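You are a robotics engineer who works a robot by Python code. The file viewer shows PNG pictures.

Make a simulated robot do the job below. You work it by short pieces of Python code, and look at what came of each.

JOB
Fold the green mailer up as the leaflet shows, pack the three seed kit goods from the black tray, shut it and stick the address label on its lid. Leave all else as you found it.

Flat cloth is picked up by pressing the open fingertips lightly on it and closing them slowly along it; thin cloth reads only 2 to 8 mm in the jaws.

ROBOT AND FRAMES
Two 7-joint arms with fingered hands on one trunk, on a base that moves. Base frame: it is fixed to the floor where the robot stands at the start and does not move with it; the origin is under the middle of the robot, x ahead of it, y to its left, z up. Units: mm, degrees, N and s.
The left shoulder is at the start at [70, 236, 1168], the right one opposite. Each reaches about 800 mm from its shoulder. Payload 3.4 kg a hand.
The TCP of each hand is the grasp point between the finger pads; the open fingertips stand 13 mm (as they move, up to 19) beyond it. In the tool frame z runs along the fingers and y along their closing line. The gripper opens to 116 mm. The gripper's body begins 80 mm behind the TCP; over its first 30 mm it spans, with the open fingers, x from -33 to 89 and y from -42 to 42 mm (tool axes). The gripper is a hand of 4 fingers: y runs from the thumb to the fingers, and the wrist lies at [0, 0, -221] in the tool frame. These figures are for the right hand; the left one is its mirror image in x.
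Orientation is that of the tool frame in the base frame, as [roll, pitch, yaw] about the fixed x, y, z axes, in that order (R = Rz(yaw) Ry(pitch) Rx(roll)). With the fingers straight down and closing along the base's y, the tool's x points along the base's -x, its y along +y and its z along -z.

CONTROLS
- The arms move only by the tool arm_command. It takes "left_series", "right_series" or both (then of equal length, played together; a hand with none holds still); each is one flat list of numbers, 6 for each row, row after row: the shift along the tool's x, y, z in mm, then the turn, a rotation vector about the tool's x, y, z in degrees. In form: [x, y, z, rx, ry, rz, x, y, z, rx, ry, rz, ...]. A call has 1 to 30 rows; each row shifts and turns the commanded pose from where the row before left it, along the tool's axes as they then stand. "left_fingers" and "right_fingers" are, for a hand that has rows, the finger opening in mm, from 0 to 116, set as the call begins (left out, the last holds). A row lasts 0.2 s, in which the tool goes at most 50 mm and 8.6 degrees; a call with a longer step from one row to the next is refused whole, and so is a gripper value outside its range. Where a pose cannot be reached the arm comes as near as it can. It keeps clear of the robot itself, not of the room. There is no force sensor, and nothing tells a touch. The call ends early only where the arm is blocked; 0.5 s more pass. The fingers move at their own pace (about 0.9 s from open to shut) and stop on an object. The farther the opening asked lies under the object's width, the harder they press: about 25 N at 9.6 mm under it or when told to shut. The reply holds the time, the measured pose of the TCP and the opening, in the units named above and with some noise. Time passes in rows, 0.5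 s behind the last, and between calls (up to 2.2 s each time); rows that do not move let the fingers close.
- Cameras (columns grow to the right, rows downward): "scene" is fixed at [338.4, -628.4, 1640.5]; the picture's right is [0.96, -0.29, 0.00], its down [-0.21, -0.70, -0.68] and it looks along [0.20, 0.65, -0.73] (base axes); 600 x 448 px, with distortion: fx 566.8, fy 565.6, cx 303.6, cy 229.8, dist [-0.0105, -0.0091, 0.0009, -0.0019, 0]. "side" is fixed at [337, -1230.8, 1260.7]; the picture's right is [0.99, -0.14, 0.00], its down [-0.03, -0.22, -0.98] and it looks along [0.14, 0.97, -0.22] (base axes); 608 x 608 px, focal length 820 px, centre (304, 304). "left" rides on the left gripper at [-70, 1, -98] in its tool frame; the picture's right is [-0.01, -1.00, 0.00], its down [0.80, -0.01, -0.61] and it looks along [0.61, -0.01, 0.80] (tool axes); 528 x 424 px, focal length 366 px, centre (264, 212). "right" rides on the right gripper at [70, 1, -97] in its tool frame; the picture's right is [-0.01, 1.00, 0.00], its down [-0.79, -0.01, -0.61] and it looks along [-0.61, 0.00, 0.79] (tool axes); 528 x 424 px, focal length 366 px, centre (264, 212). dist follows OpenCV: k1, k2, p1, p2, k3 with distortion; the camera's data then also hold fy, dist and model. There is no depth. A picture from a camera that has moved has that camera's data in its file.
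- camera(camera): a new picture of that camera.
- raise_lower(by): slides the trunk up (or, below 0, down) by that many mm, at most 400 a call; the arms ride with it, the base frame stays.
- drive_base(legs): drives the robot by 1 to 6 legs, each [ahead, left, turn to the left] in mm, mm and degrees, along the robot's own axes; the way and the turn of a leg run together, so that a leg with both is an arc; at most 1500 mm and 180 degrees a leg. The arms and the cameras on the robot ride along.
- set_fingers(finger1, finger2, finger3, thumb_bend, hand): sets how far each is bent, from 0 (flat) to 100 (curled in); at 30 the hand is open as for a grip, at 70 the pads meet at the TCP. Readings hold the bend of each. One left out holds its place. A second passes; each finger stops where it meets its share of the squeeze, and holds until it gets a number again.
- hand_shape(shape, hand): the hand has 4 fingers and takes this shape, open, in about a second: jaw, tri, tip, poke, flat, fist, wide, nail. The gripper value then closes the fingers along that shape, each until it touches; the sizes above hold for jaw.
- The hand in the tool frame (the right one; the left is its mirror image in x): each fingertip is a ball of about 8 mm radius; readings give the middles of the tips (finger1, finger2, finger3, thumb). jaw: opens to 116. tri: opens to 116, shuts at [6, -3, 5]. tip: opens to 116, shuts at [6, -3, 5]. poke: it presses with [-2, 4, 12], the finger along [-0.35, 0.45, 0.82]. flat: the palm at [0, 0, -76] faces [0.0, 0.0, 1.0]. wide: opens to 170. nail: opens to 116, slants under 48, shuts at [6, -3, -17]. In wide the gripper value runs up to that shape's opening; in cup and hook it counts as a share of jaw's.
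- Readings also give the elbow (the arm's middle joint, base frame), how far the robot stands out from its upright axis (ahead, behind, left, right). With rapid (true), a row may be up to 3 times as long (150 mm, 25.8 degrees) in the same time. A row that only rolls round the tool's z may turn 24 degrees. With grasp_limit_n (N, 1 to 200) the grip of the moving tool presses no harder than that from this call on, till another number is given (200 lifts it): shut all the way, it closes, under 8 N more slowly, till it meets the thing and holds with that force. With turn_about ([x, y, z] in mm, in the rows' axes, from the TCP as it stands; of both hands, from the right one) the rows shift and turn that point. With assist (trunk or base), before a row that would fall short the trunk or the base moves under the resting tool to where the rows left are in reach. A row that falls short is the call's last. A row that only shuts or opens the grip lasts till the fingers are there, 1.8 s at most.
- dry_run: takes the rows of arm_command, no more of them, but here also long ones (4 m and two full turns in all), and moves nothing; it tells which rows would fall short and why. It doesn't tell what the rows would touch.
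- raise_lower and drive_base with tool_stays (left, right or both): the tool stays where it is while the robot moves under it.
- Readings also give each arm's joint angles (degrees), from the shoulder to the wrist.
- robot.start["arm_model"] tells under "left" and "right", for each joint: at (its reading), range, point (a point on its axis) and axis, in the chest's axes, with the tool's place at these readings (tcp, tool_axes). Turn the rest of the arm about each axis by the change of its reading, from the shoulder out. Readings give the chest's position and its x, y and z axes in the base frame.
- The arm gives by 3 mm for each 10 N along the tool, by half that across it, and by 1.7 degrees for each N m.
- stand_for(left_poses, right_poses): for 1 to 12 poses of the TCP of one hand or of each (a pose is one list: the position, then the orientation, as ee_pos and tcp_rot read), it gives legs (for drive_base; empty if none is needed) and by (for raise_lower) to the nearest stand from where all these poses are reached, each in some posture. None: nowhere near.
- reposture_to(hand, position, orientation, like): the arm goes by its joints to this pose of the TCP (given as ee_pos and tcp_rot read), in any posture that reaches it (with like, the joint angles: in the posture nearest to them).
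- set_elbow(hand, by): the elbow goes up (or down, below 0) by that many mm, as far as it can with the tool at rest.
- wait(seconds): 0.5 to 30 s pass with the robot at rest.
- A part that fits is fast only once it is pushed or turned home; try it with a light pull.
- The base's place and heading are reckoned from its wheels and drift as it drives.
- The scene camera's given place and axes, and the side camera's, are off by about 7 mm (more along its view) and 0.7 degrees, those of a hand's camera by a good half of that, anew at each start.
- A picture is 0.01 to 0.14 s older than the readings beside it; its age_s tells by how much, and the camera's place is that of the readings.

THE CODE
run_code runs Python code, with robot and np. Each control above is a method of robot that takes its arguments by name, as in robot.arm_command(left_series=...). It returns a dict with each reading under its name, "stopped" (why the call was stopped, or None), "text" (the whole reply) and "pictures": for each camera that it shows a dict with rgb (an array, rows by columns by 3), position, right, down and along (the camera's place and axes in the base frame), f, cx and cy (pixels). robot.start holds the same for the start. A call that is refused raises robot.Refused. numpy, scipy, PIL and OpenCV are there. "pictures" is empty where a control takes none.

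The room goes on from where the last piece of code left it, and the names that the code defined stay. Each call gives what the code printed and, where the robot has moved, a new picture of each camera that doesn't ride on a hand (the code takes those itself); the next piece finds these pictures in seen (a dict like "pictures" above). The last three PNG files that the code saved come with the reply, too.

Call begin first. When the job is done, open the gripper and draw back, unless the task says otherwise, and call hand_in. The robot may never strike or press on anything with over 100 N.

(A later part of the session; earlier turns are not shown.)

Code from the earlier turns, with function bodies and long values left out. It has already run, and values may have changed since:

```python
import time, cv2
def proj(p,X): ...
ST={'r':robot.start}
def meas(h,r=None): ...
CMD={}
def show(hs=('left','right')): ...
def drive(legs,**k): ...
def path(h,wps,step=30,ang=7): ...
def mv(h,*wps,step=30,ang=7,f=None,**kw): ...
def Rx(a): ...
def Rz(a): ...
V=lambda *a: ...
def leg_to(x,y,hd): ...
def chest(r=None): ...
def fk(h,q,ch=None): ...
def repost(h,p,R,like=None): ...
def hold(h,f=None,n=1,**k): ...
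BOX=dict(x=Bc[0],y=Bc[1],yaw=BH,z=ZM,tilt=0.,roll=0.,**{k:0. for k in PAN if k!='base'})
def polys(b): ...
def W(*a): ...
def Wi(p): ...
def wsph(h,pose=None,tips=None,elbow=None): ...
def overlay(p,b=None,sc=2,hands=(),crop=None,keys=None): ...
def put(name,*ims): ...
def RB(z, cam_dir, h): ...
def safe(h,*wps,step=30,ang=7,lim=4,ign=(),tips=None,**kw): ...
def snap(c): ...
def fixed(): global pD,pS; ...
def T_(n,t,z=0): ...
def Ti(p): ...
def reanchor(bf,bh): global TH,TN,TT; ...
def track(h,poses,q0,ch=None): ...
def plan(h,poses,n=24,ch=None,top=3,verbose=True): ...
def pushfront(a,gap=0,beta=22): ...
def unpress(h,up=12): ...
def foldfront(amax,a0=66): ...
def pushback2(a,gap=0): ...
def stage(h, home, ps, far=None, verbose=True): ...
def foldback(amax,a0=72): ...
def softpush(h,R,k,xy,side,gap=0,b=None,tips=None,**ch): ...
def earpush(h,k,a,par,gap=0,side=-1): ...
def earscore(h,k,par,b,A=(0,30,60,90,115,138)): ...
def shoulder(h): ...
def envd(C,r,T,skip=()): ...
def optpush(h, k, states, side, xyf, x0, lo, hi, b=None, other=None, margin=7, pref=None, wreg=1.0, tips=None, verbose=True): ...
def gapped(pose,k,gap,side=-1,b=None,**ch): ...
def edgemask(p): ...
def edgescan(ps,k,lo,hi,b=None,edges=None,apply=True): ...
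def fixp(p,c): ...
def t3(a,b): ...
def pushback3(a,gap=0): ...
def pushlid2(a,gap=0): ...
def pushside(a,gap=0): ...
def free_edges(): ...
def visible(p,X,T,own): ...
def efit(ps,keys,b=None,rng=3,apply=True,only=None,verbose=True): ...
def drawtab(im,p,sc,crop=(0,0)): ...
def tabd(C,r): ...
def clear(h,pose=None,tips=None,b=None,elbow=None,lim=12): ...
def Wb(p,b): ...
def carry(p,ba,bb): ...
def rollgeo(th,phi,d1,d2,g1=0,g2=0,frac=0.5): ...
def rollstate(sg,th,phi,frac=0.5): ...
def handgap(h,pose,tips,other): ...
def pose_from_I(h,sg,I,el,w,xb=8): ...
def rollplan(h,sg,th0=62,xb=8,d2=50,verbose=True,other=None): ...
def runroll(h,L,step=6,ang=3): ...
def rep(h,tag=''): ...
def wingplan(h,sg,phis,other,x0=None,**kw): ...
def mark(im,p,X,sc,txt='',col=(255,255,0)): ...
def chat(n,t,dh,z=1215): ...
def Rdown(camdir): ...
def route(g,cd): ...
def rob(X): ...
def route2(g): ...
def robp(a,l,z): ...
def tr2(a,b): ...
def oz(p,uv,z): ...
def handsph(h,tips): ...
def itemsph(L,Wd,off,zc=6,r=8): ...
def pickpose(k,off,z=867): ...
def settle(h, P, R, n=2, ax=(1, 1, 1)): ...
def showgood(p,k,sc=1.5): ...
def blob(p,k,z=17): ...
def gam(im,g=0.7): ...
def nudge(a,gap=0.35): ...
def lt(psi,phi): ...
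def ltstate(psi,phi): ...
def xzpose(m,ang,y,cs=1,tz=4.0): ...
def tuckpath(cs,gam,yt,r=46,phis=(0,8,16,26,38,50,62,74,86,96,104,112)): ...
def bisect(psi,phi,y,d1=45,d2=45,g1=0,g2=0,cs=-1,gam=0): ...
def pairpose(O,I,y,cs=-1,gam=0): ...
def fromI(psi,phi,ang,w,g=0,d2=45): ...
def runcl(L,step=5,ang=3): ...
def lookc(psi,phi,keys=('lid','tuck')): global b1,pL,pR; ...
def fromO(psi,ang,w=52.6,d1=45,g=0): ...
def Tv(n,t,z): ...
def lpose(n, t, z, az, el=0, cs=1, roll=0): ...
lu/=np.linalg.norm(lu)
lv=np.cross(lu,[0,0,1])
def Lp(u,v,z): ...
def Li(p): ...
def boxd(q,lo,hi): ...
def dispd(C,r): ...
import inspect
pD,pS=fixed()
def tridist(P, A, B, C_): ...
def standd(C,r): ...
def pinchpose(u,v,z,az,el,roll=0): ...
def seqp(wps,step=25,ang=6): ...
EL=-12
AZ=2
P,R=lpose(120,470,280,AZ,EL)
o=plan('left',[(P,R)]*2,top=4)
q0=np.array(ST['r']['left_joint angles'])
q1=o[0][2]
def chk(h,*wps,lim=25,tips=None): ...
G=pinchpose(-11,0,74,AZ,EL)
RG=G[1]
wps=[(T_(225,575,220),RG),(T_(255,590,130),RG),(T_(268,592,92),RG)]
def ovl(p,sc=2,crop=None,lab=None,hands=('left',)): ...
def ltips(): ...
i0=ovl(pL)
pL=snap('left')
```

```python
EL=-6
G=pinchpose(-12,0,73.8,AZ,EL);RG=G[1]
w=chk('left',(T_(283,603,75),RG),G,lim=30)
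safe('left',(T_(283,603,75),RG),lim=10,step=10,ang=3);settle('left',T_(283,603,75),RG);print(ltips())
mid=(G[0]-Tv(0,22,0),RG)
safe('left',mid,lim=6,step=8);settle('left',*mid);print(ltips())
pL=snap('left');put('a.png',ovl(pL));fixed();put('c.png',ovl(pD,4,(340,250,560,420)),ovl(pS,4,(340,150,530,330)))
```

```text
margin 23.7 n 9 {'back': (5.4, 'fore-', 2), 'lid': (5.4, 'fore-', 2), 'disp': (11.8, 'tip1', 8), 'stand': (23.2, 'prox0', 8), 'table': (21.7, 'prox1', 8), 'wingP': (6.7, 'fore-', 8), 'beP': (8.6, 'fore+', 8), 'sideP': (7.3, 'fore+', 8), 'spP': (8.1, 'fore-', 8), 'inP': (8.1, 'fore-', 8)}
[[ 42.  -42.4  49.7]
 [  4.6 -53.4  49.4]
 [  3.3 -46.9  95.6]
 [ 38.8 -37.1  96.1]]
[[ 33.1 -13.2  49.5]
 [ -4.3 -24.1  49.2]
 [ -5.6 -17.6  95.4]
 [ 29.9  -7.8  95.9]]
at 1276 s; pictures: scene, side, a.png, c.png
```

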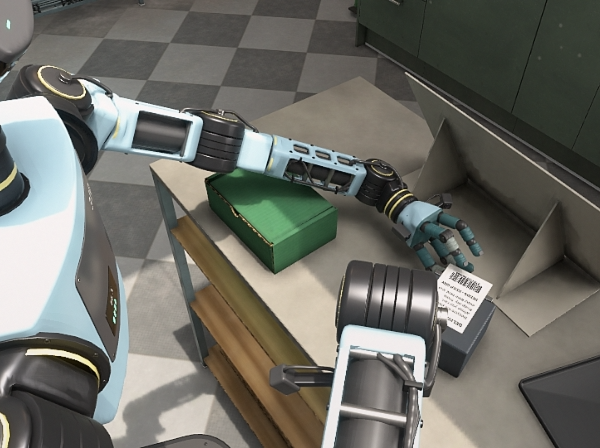

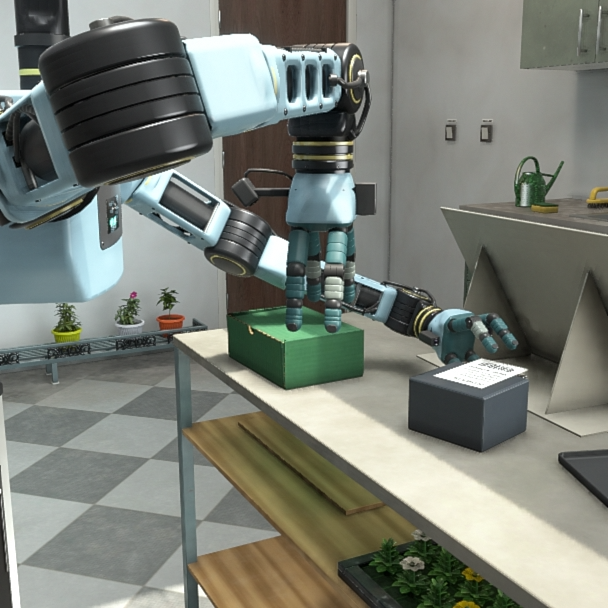

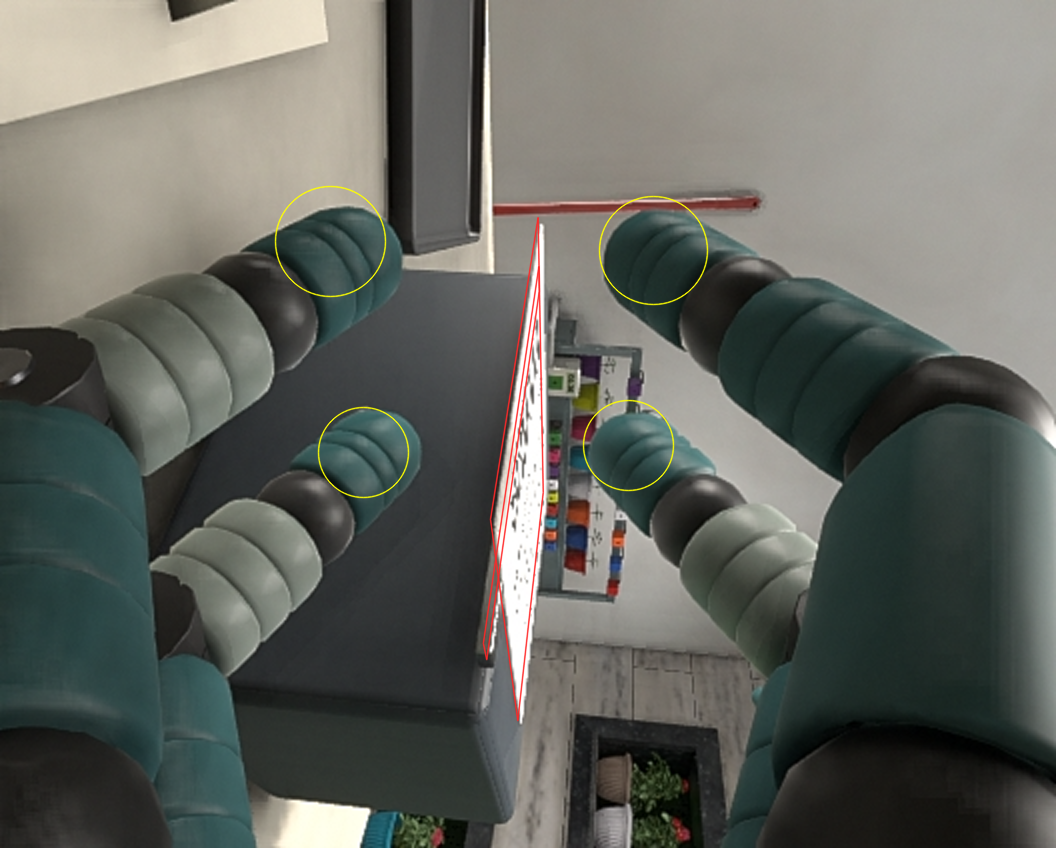

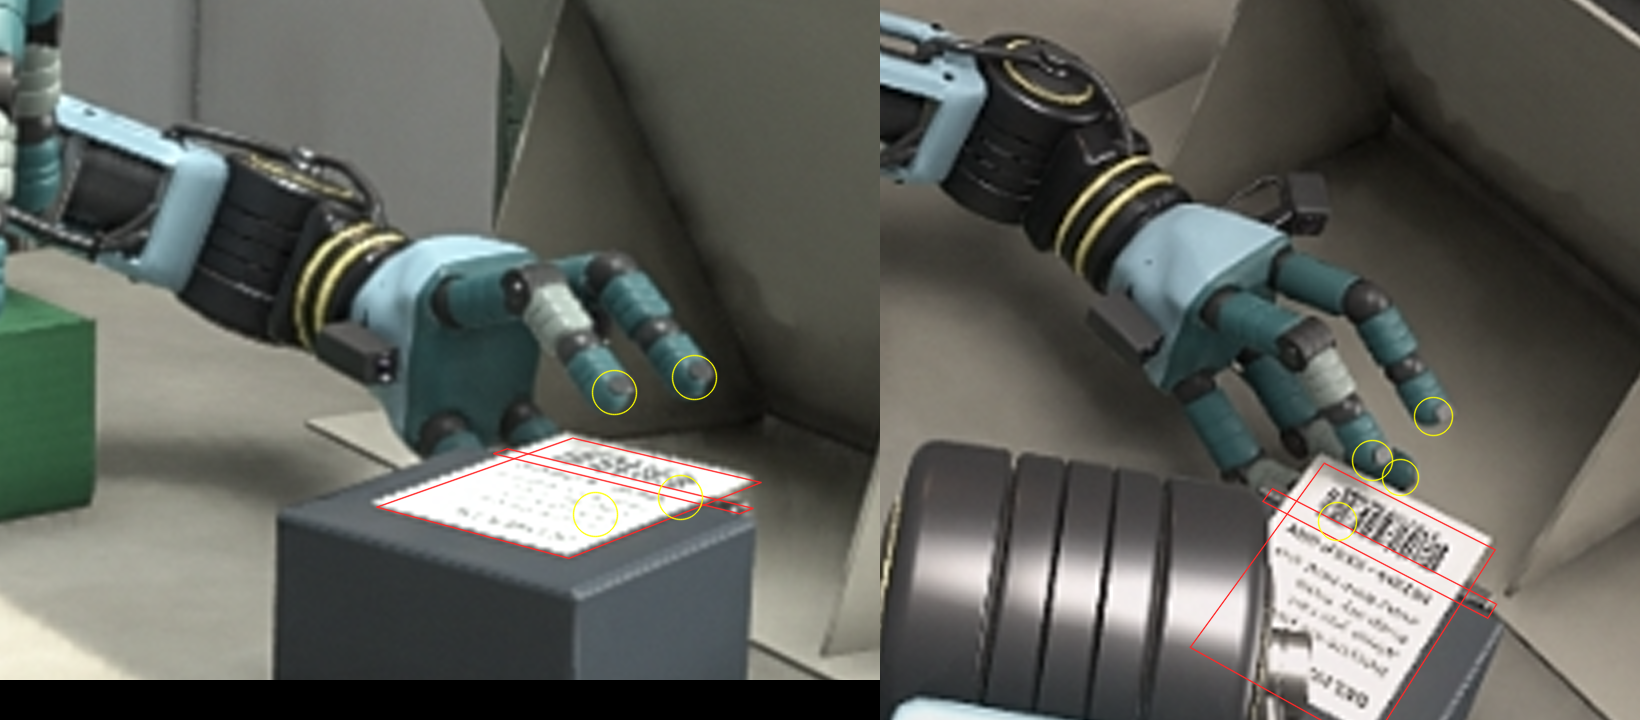

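```python
safe('left',G,lim=3,step=6);settle('left',*G);print(ltips())
hold('left',12,2);print(ltips())
pL=snap('left');put('a.png',ovl(pL));fixed();put('c.png',ovl(pD,4,(340,250,560,420)),overlay(pS,None,4,crop=(190,130,530,330),keys=('lid','front','sideP')))
```

```text
[[ 25.7   7.1  50.4]
 [-11.7  -3.8  50.3]
 [-13.    2.6  96.4]
 [ 22.6  12.4  96.9]]
[[ 25.9   7.5  62.8]
 [-11.9  -2.9  61.2]
 [-11.5  -1.2  86.7]
 [ 23.2  10.2  85.8]]
at 1281 s; pictures: scene, side, a.png
```

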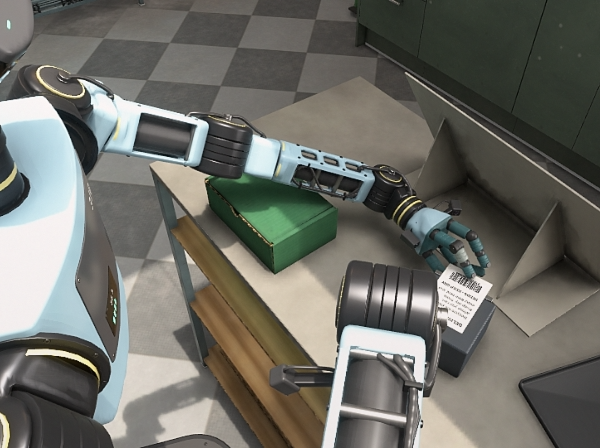

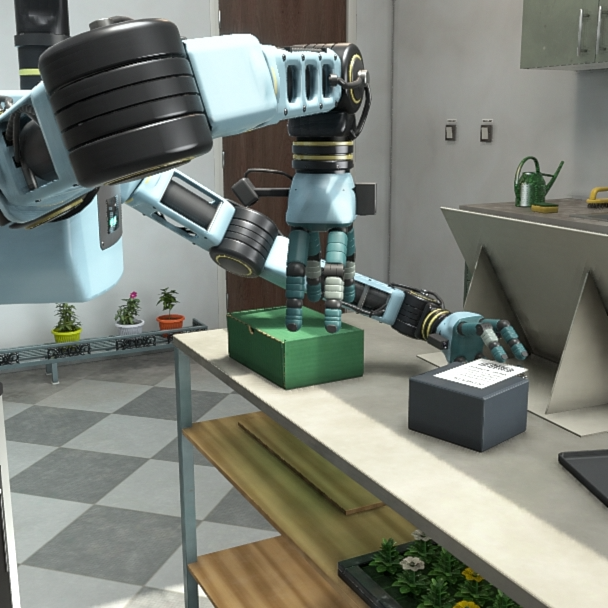

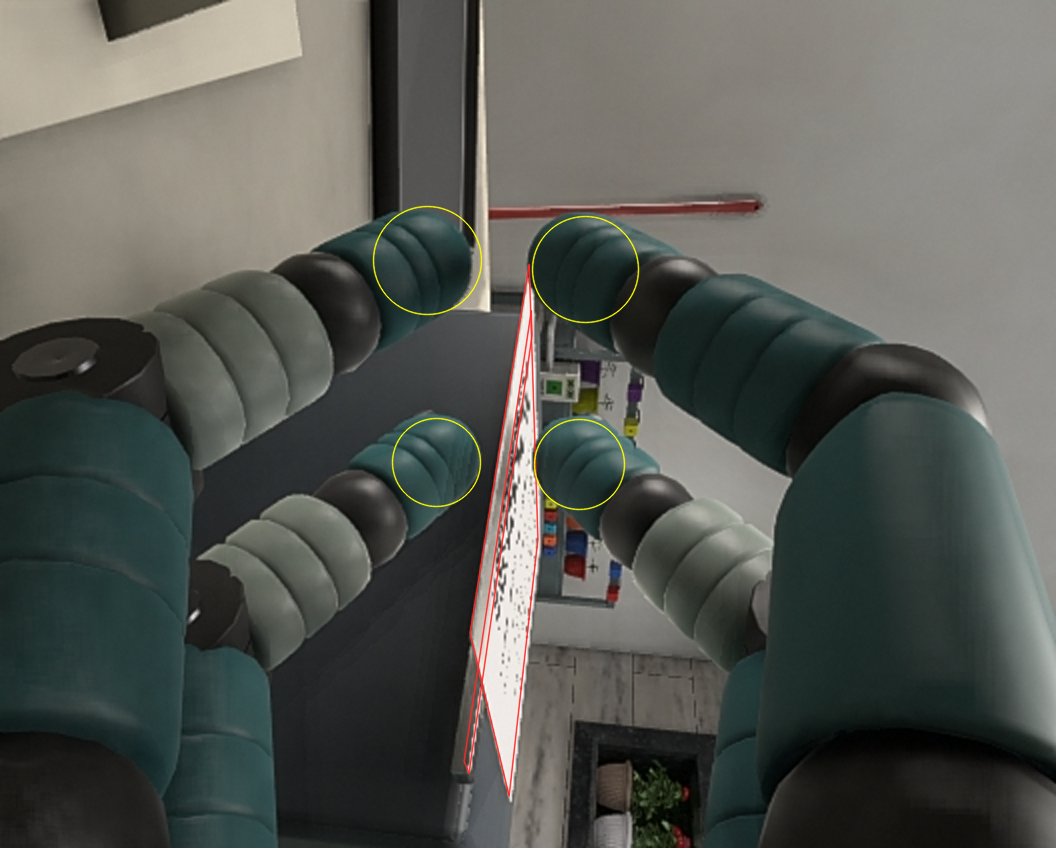

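```python
hold('left',0,4,grasp_limit_n=200);print(ST['r']['left_gripper_width'],ltips())
pL=snap('left');put('a.png',ovl(pL))
mv('left',(CMD['left'][0]+V(0,0,10),None),step=2.5);show(['left']);print(ltips())
pL=snap('left');put('b.png',ovl(pL));fixed();put('c.png',ovl(pD,4,(370,290,560,460)),ovl(pS,4,(390,190,530,380)))
```

```text
0.0 [[ 24.4  11.3  67.3]
 [-12.6  -1.6  68.3]
 [-11.9   1.   79.7]
 [ 23.2   9.1  76.8]]
left pos [ 752.6 -181.3  936.3] rot [ -96.4    0.3 -161.4] err [-3.5 -1.1 -0.6] ang 0.4 w 0.0 J [  52.   20.  -62.   40.  -26.   51. -109.] elb [ 408.  107. 1070.]
[[ 23.5   9.1  78.6]
 [-13.5  -3.9  79.6]
 [-12.2  -2.3  90. ]
 [ 22.3   6.8  88.1]]
at 1283 s; pictures: scene, side, a.png, b.png, c.png
```

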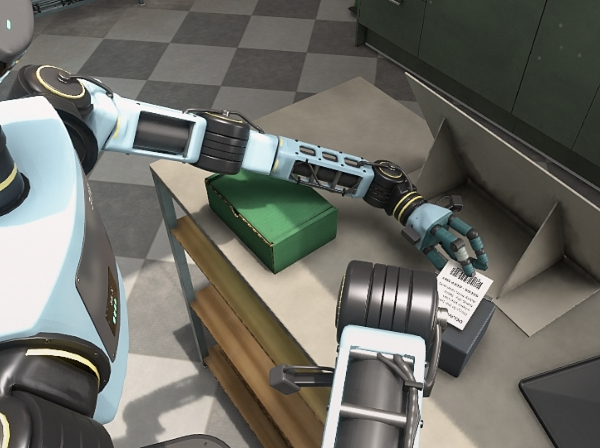

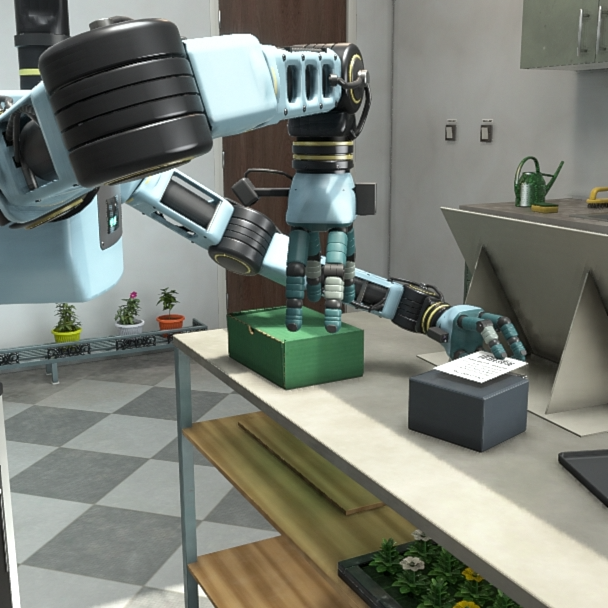

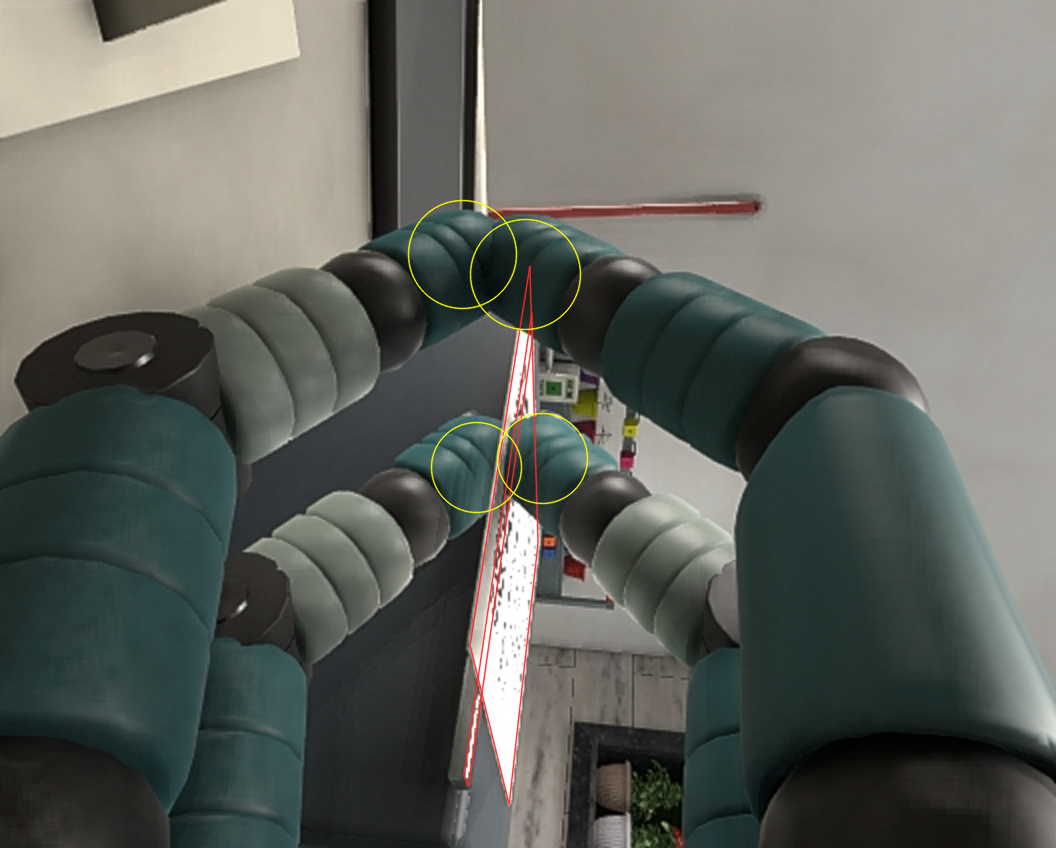

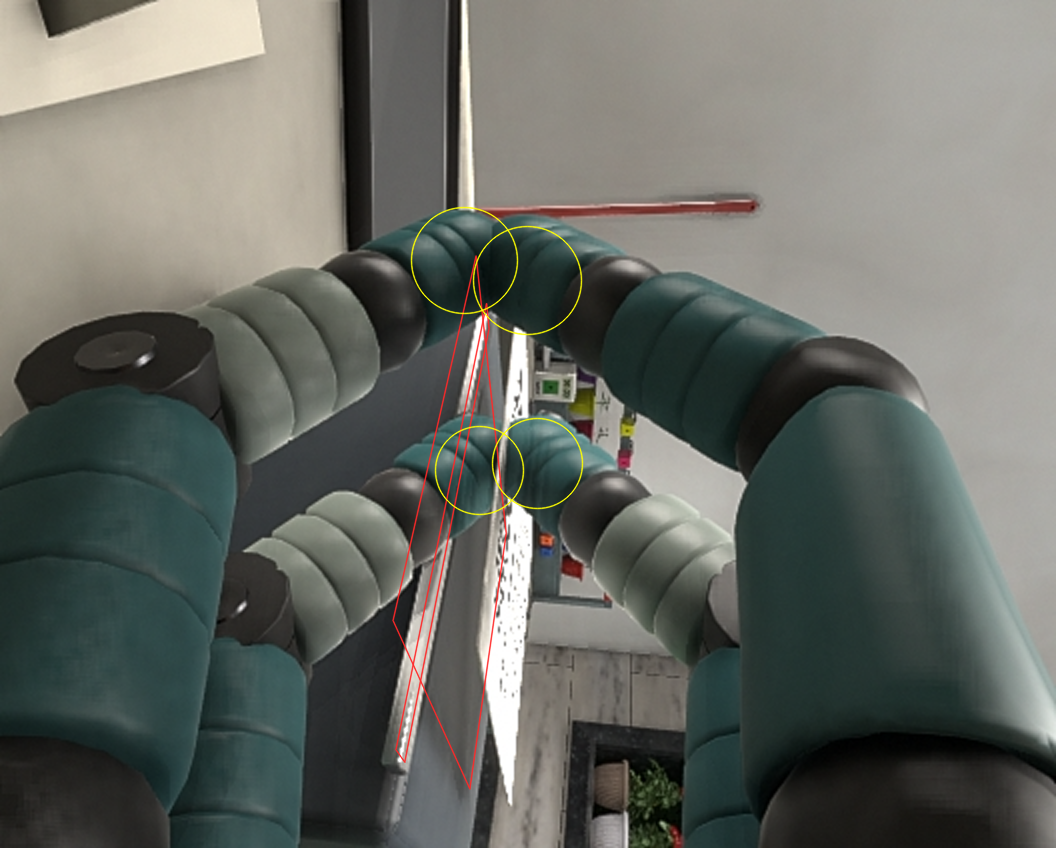

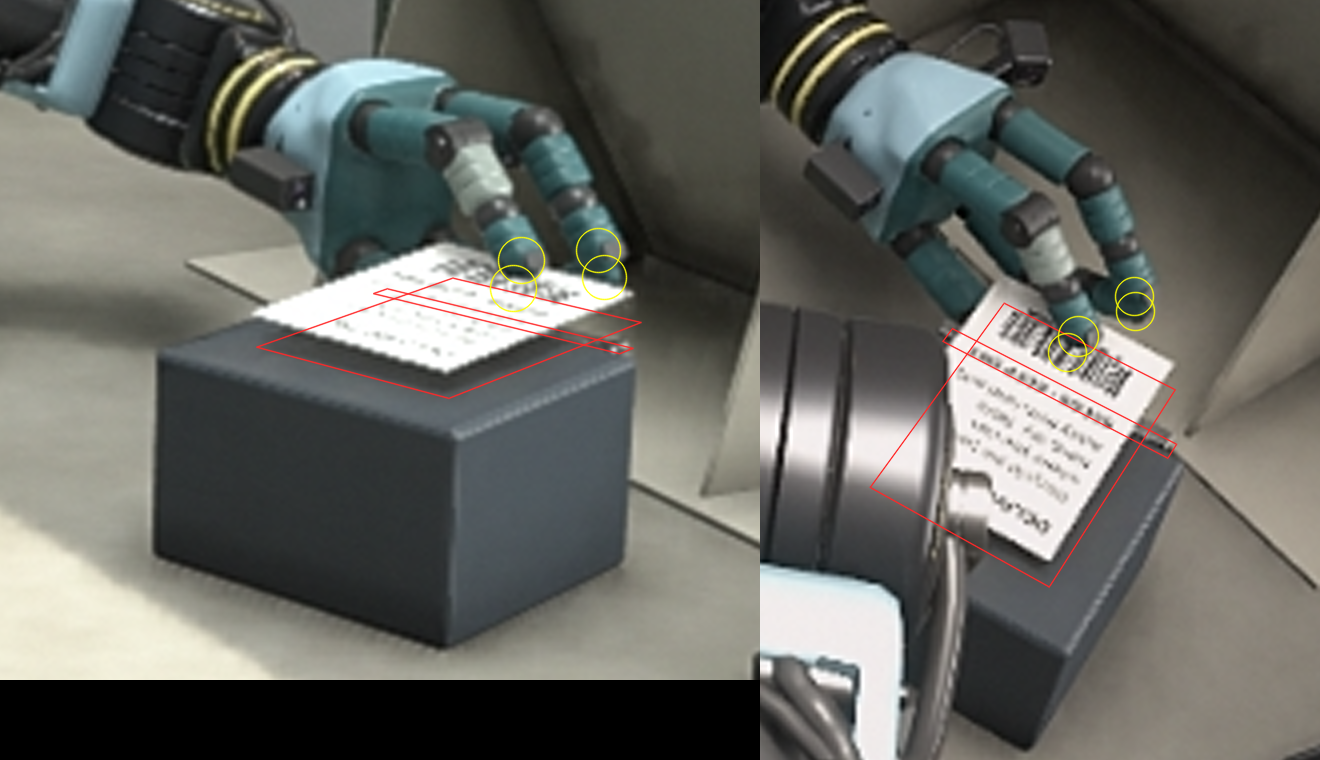

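```python
P0,R0=meas('left')
LC=np.array([Lp(0,-37.7,73.8),Lp(0,37.7,73.8),Lp(-114,37.7,73.8),Lp(-114,-37.7,73.8)])+V(0,0,10)+lu*(-0.8)+lv*(-2.5)
LT=(LC-P0)@R0   # corners in tool frame
def labw(pose=None):
    P,R=pose or meas('left');return LT@R.T+P
w=chk('left',(T_(275,650,120),None),(T_(235,600,190),None),lim=25)
safe('left',(T_(278,652,120),None),lim=5,step=8)
safe('left',(T_(235,600,190),None),lim=10,step=12)
show(['left'])
pL=snap('left');put('a.png',ovl(pL,lab=labw()));fixed();put('c.png',ovl(pD,4,(370,230,560,400),lab=labw()),ovl(pS,4,(370,150,530,330),lab=labw()));print(LT.round(1))
```

```text
margin 33.3 n 14 {'back': (21.0, 'fore-', 0), 'lid': (21.0, 'fore-', 0), 'beP': (24.4, 'fore+', 0), 'sideP': (23.4, 'fore+', 0), 'spP': (23.4, 'fore-', 0), 'inP': (23.4, 'fore-', 0), 'wingP': (21.6, 'fore+', 0), 'disp': (8.4, 'mid1', 0)}
left pos [ 689.6 -144.5 1040.4] rot [ -96.4    0.2 -161.4] err [-1.8 -2.  -0.6] ang 0.4 w 0.0 J [ 53.  49. -65.  86. -25.  34. -93.] elb [ 362.  224. 1112.]
[[ 17.7   5.5 -36. ]
 [ -2.6  -2.5  36.1]
 [107.1  -6.5  66.6]
 [127.5   1.5  -5.5]]
at 1288 s; pictures: scene, side, a.png, c.png
```

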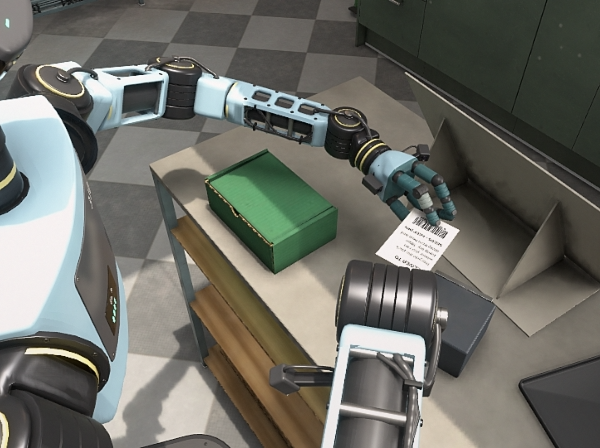

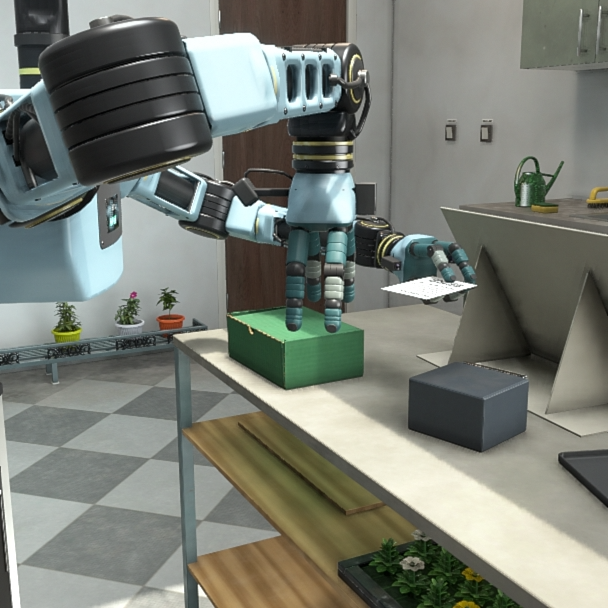

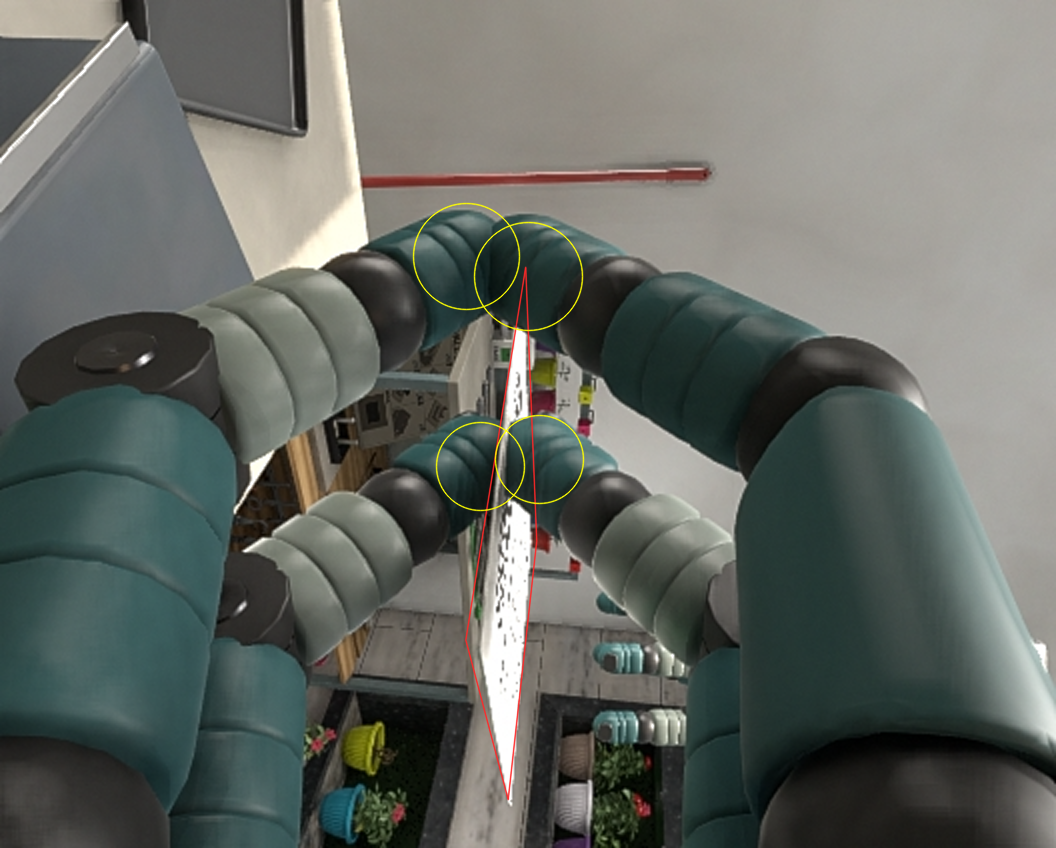

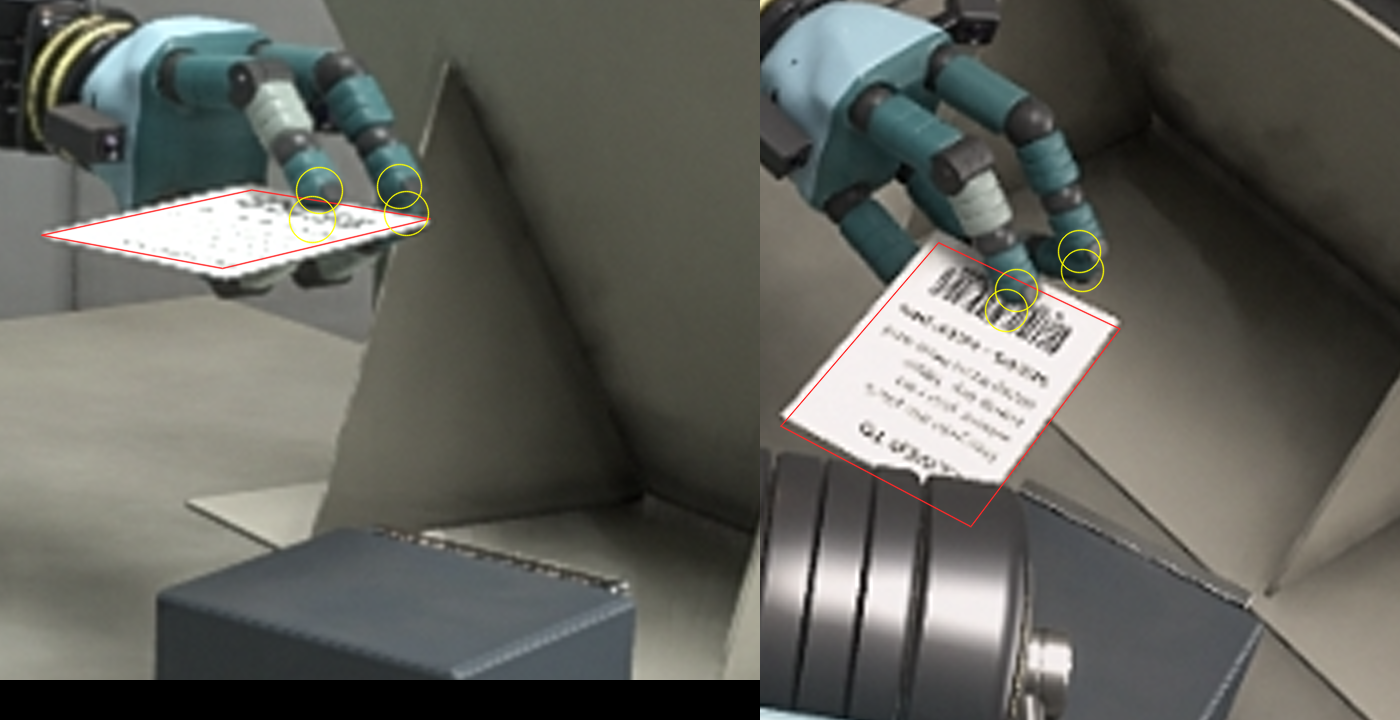

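```python
put('a.png',overlay(pD,None,4,crop=(210,290,380,400)),overlay(pS,None,4,crop=(190,135,355,285)))
def labframe(C):
    o=(C[2]+C[3])/2;a=(C[0]+C[1])/2-o;a/=np.linalg.norm(a);b=(C[1]+C[2]-C[0]-C[3]);b-=a*(a@b);b/=np.linalg.norm(b)
    return o,np.stack([a,b,np.cross(a,b)],1)
ZL=79
def labpose(xf,y,gap,tilt,side=0,yaw=0):
    o,F=labframe(LT);t=np.radians(tilt)
    a=V(-np.cos(t),0,np.sin(t));b=V(0,1,0);Fw=Rz(BOX['yaw']+yaw)@np.stack([a,b,np.cross(a,b)],1)@Rx(side)
    R=Fw@F.T;return (W(xf,y,ZL+gap)-R@o,R)
for k,P in polys(BOX).items():
    if k in('lid','spP','spM','front','back'): print(k,np.array([Wi(p) for p in P]).round(1).tolist()[:8])
for tilt in(18,22,25,28,32):
    ps=labpose(58,18,0,tilt);C,r,N=wsph('left',ps);Cb=np.array([Wi(c) for c in C])
    d=boxd(Cb,(-75,-112,0),(75,112,80))-r;o_=np.argsort(d)[:3]
    print(tilt,Wi(ps[0]).round(),[(N[i],round(d[i],1),Cb[i].round().tolist()) for i in o_])
    mg,Q,E=track('left',path('left',[ps],15,4),ST['r']['left_joint angles']);print('   ',round(mg),Q[-1].round())
```

```text
front [[71.5, 105.0, 0.0], [73.5, 105.0, 76.5], [73.5, -105.0, 76.5], [71.5, -105.0, 0.0]]
back [[-71.5, 105.0, 0.0], [-72.2, 105.0, 78.5], [-72.2, -105.0, 78.5], [-71.5, -105.0, 0.0]]
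lid [[-72.2, 97.0, 78.5], [67.8, 97.0, 75.3], [67.8, -97.0, 75.3], [-72.2, -97.0, 78.5]]
spP [[68.0, 107.7, 78.3], [68.0, 101.7, 78.3], [-68.0, 101.7, 78.3], [-68.0, 107.7, 78.3]]
spM [[68.0, -107.7, 78.3], [68.0, -101.7, 78.3], [-68.0, -101.7, 78.3], [-68.0, -107.7, 78.3]]
18 [-57.  20. 118.] [('prox1', np.float64(-5.8), [-60.0, -23.0, 84.0]), ('prox1', np.float64(-3.4), [-61.0, -29.0, 87.0]), ('mid1', np.float64(-2.4), [-57.0, -18.0, 87.0])]
    35 [  18.   72.  -39.   76.  -20.   80. -130.]
22 [-54.  20. 126.] [('prox1', np.float64(2.4), [-59.0, -23.0, 92.0]), ('prox1', np.float64(4.9), [-60.0, -29.0, 95.0]), ('mid1', np.float64(5.7), [-57.0, -18.0, 95.0])]
    37 [  13.   74.  -33.   79.  -21.   78. -132.]
25 [-51.  20. 132.] [('prox1', np.float64(8.5), [-58.0, -23.0, 99.0]), ('prox1', np.float64(11.1), [-59.0, -29.0, 101.0]), ('mid1', np.float64(11.6), [-56.0, -18.0, 101.0])]
    38 [   8.   75.  -28.   82.  -21.   76. -134.]
28 [-48.  20. 137.] [('prox1', np.float64(14.6), [-57.0, -23.0, 105.0]), ('prox1', np.float64(17.2), [-58.0, -29.0, 107.0]), ('mid1', np.float64(17.6), [-54.0, -18.0, 107.0])]
    36 [   2.   76.  -22.   84.  -22.   75. -136.]
32 [-44.  20. 145.] [('prox1', np.float64(22.6), [-55.0, -23.0, 113.0]), ('prox1', np.float64(25.2), [-56.0, -29.0, 115.0]), ('mid1', np.float64(25.3), [-52.0, -18.0, 115.0])]
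    34 [  -7.   76.  -12.   88.  -23.   73. -138.]
at 1288 s; pictures: a.png
```

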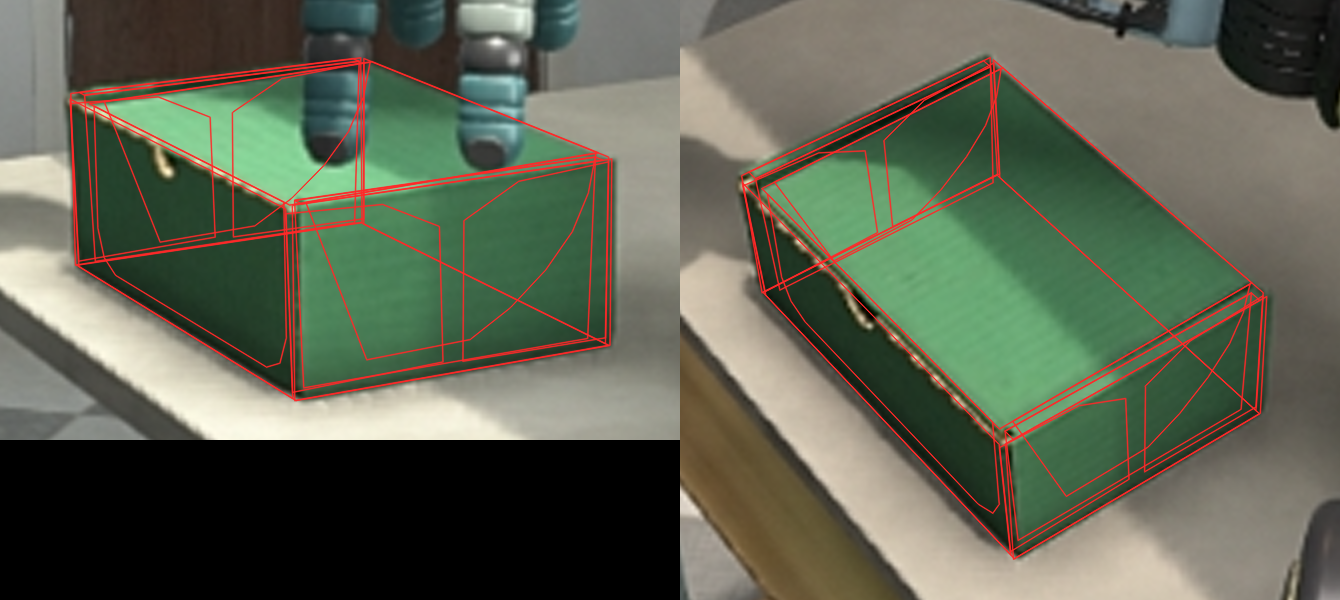

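```python
ZL=77
TG=labpose(57,18,25,25)
via=(T_(200,450,200),labpose(57,18,25,12)[1])
chk('left',via,TG,lim=30)
safe('left',via,TG,lim=12,step=15,ang=3);settle('left',*TG);show(['left']);print(np.array([Wi(p) for p in labw()]).round(1))
fixed();pL=snap('left')
put('a.png',ovl(pD,4,(210,220,400,400),lab=labw()),ovl(pS,4,(190,100,380,285),lab=labw()));put('b.png',ovl(pL,lab=labw()))
TC=np.array([[19,5.5,4],[-19,5.5,4],[-19,-5.5,4],[19,-5.5,4.]])
oth=wsph('left',labpose(57,18,0,25),elbow=ST['r']['left_elbow'])
for zd in[(-.3,-.3,-1),(-.5,-.3,-1),(-.6,0,-1),(-.8,0,-1),(-1,0,-1)]:
  for cd in[(0,1,0),(0,-1,0)]:
    R=RB(V(*zd),cd,'right');P=W(45,18,92)
    print(zd,cd,handgap('right',(P,R),TC,oth));plan('right',[(P,R)]*2,top=1)
```

```text
margin 37.1 n 30 {}
left pos [ 546.1  104.9 1005.8] rot [-103.9   24.1 -179. ] err [-2.5 -1.8  0.5] ang 0.4 w 0.0 J [  32.   83.  -57.   86.  -11.   74. -138.] elb [ 245.  312. 1185.]
[[-44.2 -20.5 150.6]
 [-44.   54.9 150.2]
 [ 59.4  54.3 102.2]
 [ 59.2 -21.1 102.7]]
(-0.3, -0.3, -1) (0, 1, 0) (33.7, 'prox2', 'mid2')
right no posture
(-0.3, -0.3, -1) (0, -1, 0) (33.7, 'prox0', 'mid2')
right no posture
(-0.5, -0.3, -1) (0, 1, 0) (41.7, 'prox2', 'mid2')
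right cur -50 3 [  65.  -20.  -89.   80.   43.  -73. -105.] [  65.  -20.  -89.   80.   43.  -73. -105.] [237. 366. 269.] [237. 366. 269.]
(-0.5, -0.3, -1) (0, -1, 0) (41.7, 'prox0', 'mid2')
right cur -51 2 [ 65. -21. -89.  79.  43. -74.  75.] [ 65. -21. -89.  79.  43. -74.  75.] [238. 362. 269.] [238. 362. 269.]
(-0.6, 0, -1) (0, 1, 0) (42.7, 'prox2', 'mid2')
right no posture
(-0.6, 0, -1) (0, -1, 0) (42.7, 'prox0', 'mid2')
right no posture
(-0.8, 0, -1) (0, 1, 0) (49.1, 'prox2', 'mid2')
right no posture
(-0.8, 0, -1) (0, -1, 0) (49.1, 'prox0', 'mid2')
right no posture
(-1, 0, -1) (0, 1, 0) (54.5, 'prox2', 'mid2')
right no posture
(-1, 0, -1) (0, -1, 0) (54.5, 'prox0', 'mid2')
right no posture
at 1294 s; pictures: scene, side, a.png, b.png
```

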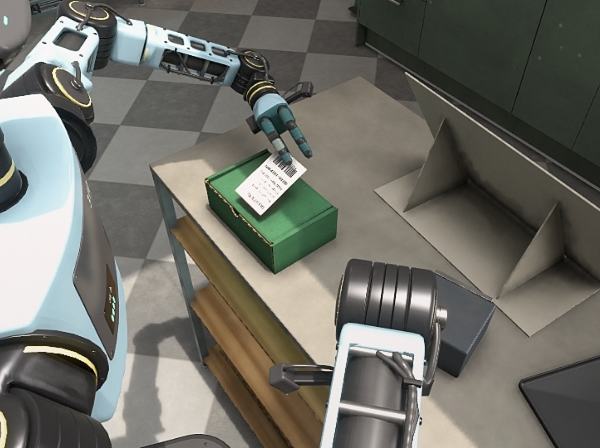

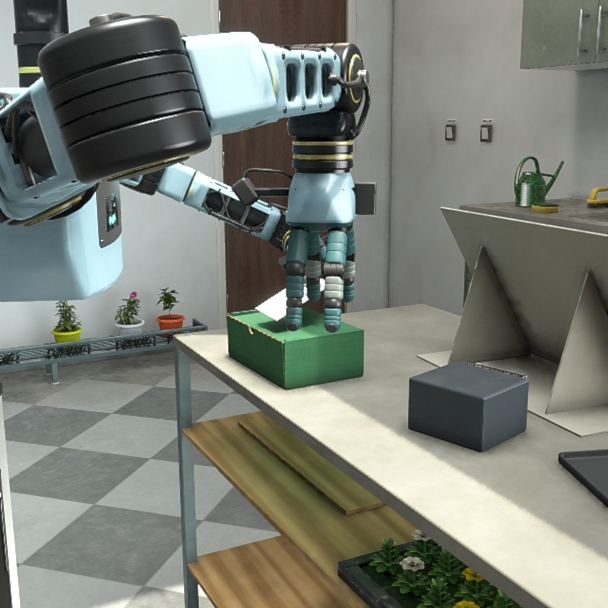

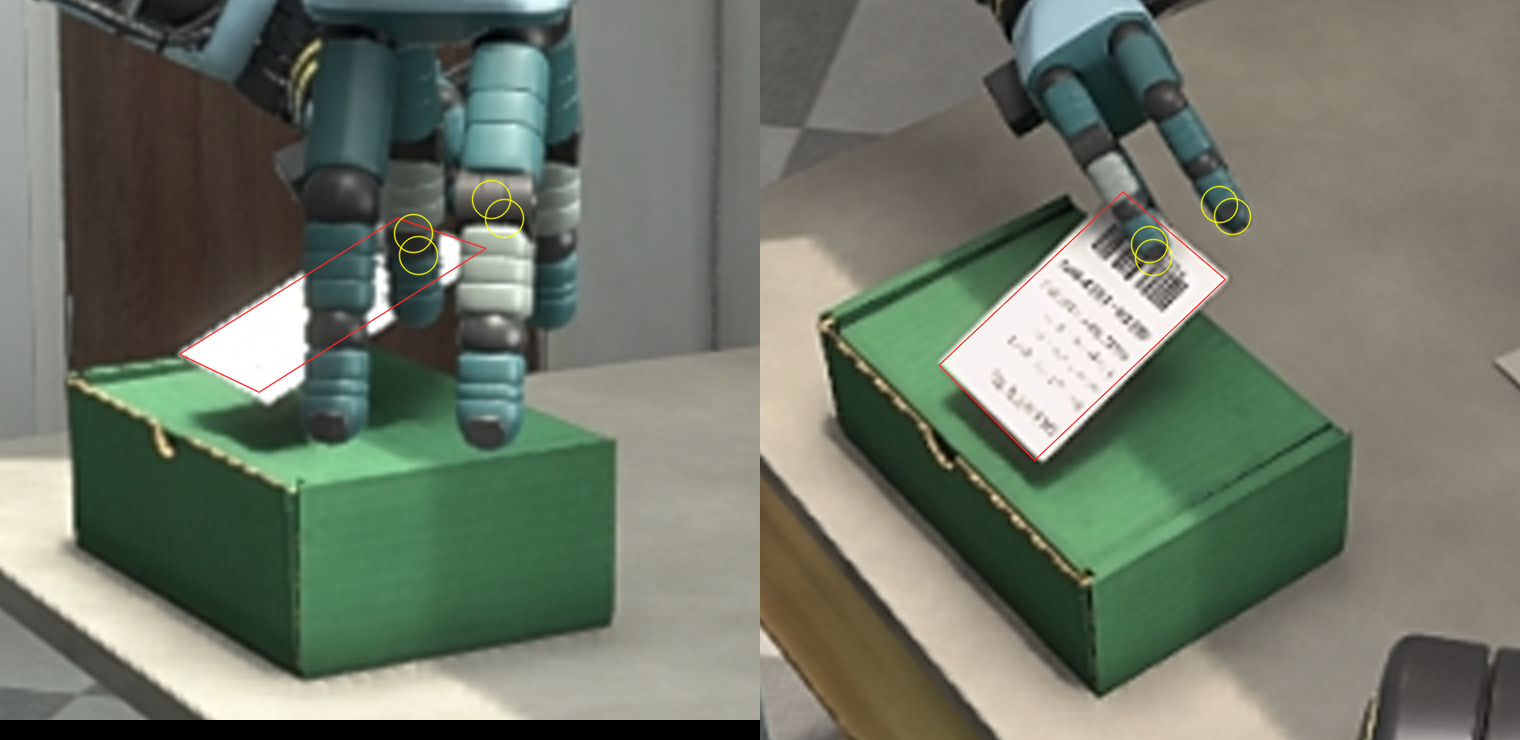

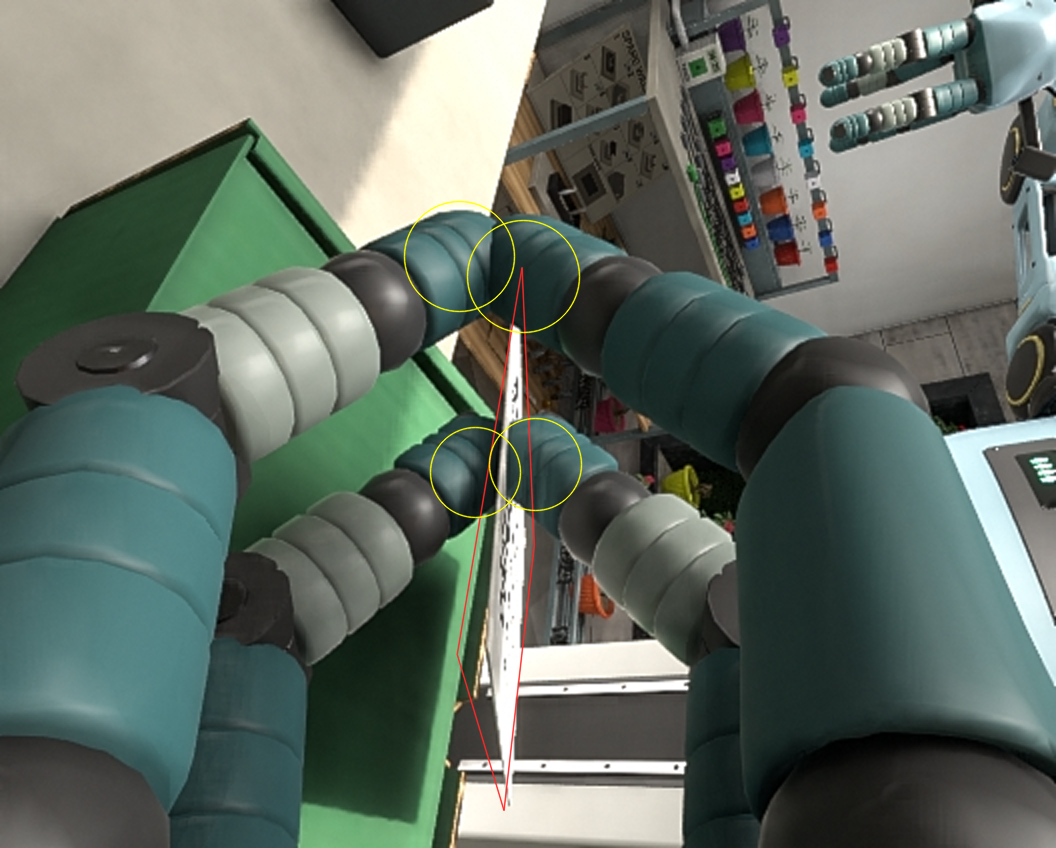

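```python
for zd in[(-.3,-.6,-1),(-.3,-1,-1),(-.5,-.7,-1),(-.6,-1,-1)]:
  for cd in[(0,1,1),(1,0,0),(-1,0,0)]:
    R=RB(V(*zd),cd,'right');P=W(45,18,92)
    print(zd,cd,handgap('right',(P,R),TC,oth),end=' ');plan('right',[(P,R)]*2,top=1)
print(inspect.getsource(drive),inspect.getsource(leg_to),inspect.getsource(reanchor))
print(Ti(V(*ST['r']['robot x, y, heading'][:2],0)),Ti(chest()[0]),Ti(chat(-341,466,-20.2)[0]))
```

```text
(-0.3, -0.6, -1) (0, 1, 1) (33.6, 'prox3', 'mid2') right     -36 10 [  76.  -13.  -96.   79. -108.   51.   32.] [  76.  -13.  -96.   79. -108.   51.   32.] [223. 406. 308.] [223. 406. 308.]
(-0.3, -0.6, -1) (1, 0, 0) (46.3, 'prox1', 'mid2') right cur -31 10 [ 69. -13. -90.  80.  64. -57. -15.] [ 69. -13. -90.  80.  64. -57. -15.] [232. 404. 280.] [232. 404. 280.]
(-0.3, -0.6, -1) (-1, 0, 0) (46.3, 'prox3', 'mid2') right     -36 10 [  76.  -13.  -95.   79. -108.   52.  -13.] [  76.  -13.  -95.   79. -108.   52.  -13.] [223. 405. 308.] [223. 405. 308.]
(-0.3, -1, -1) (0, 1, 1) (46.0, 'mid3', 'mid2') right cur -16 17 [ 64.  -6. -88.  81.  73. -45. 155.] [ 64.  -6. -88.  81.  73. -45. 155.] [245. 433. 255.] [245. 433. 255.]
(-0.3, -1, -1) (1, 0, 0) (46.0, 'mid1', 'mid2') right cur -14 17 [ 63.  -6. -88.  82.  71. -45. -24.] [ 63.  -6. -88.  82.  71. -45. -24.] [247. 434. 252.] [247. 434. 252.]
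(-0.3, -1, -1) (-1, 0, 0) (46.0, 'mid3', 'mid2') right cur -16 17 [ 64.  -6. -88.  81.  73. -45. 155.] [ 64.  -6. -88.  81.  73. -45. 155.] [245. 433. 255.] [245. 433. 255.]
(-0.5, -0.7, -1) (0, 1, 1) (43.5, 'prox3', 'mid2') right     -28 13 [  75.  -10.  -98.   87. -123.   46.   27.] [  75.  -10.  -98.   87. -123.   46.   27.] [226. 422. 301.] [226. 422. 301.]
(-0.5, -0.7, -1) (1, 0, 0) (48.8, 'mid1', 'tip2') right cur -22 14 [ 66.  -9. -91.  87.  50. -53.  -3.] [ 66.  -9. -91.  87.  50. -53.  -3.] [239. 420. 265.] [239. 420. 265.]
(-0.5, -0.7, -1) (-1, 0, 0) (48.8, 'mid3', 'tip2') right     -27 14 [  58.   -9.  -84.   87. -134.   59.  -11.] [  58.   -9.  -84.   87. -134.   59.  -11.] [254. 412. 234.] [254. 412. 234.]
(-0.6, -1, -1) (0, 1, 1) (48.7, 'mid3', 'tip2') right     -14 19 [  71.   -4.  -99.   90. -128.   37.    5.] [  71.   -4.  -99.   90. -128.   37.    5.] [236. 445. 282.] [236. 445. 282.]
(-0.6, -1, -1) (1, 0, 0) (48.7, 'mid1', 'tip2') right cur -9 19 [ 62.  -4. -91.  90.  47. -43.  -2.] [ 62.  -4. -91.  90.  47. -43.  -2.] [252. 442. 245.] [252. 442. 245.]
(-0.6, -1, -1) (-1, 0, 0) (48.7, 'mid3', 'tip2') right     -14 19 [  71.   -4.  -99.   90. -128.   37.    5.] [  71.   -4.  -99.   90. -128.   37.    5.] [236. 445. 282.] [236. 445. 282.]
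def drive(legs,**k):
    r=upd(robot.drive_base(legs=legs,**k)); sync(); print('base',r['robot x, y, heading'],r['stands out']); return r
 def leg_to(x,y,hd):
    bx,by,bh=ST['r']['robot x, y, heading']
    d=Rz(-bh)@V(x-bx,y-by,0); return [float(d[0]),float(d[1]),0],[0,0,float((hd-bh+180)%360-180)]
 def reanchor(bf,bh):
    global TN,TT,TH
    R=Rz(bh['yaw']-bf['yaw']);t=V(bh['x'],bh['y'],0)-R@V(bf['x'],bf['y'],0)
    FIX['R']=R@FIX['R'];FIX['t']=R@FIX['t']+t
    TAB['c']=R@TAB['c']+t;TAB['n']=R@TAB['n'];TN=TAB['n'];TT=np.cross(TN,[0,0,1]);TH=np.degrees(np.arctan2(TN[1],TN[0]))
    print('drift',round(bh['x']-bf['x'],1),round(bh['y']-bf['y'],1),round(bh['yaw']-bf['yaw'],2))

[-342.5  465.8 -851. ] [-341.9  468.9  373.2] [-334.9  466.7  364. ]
at 1294 s; pictures: none, as the robot has not moved
```

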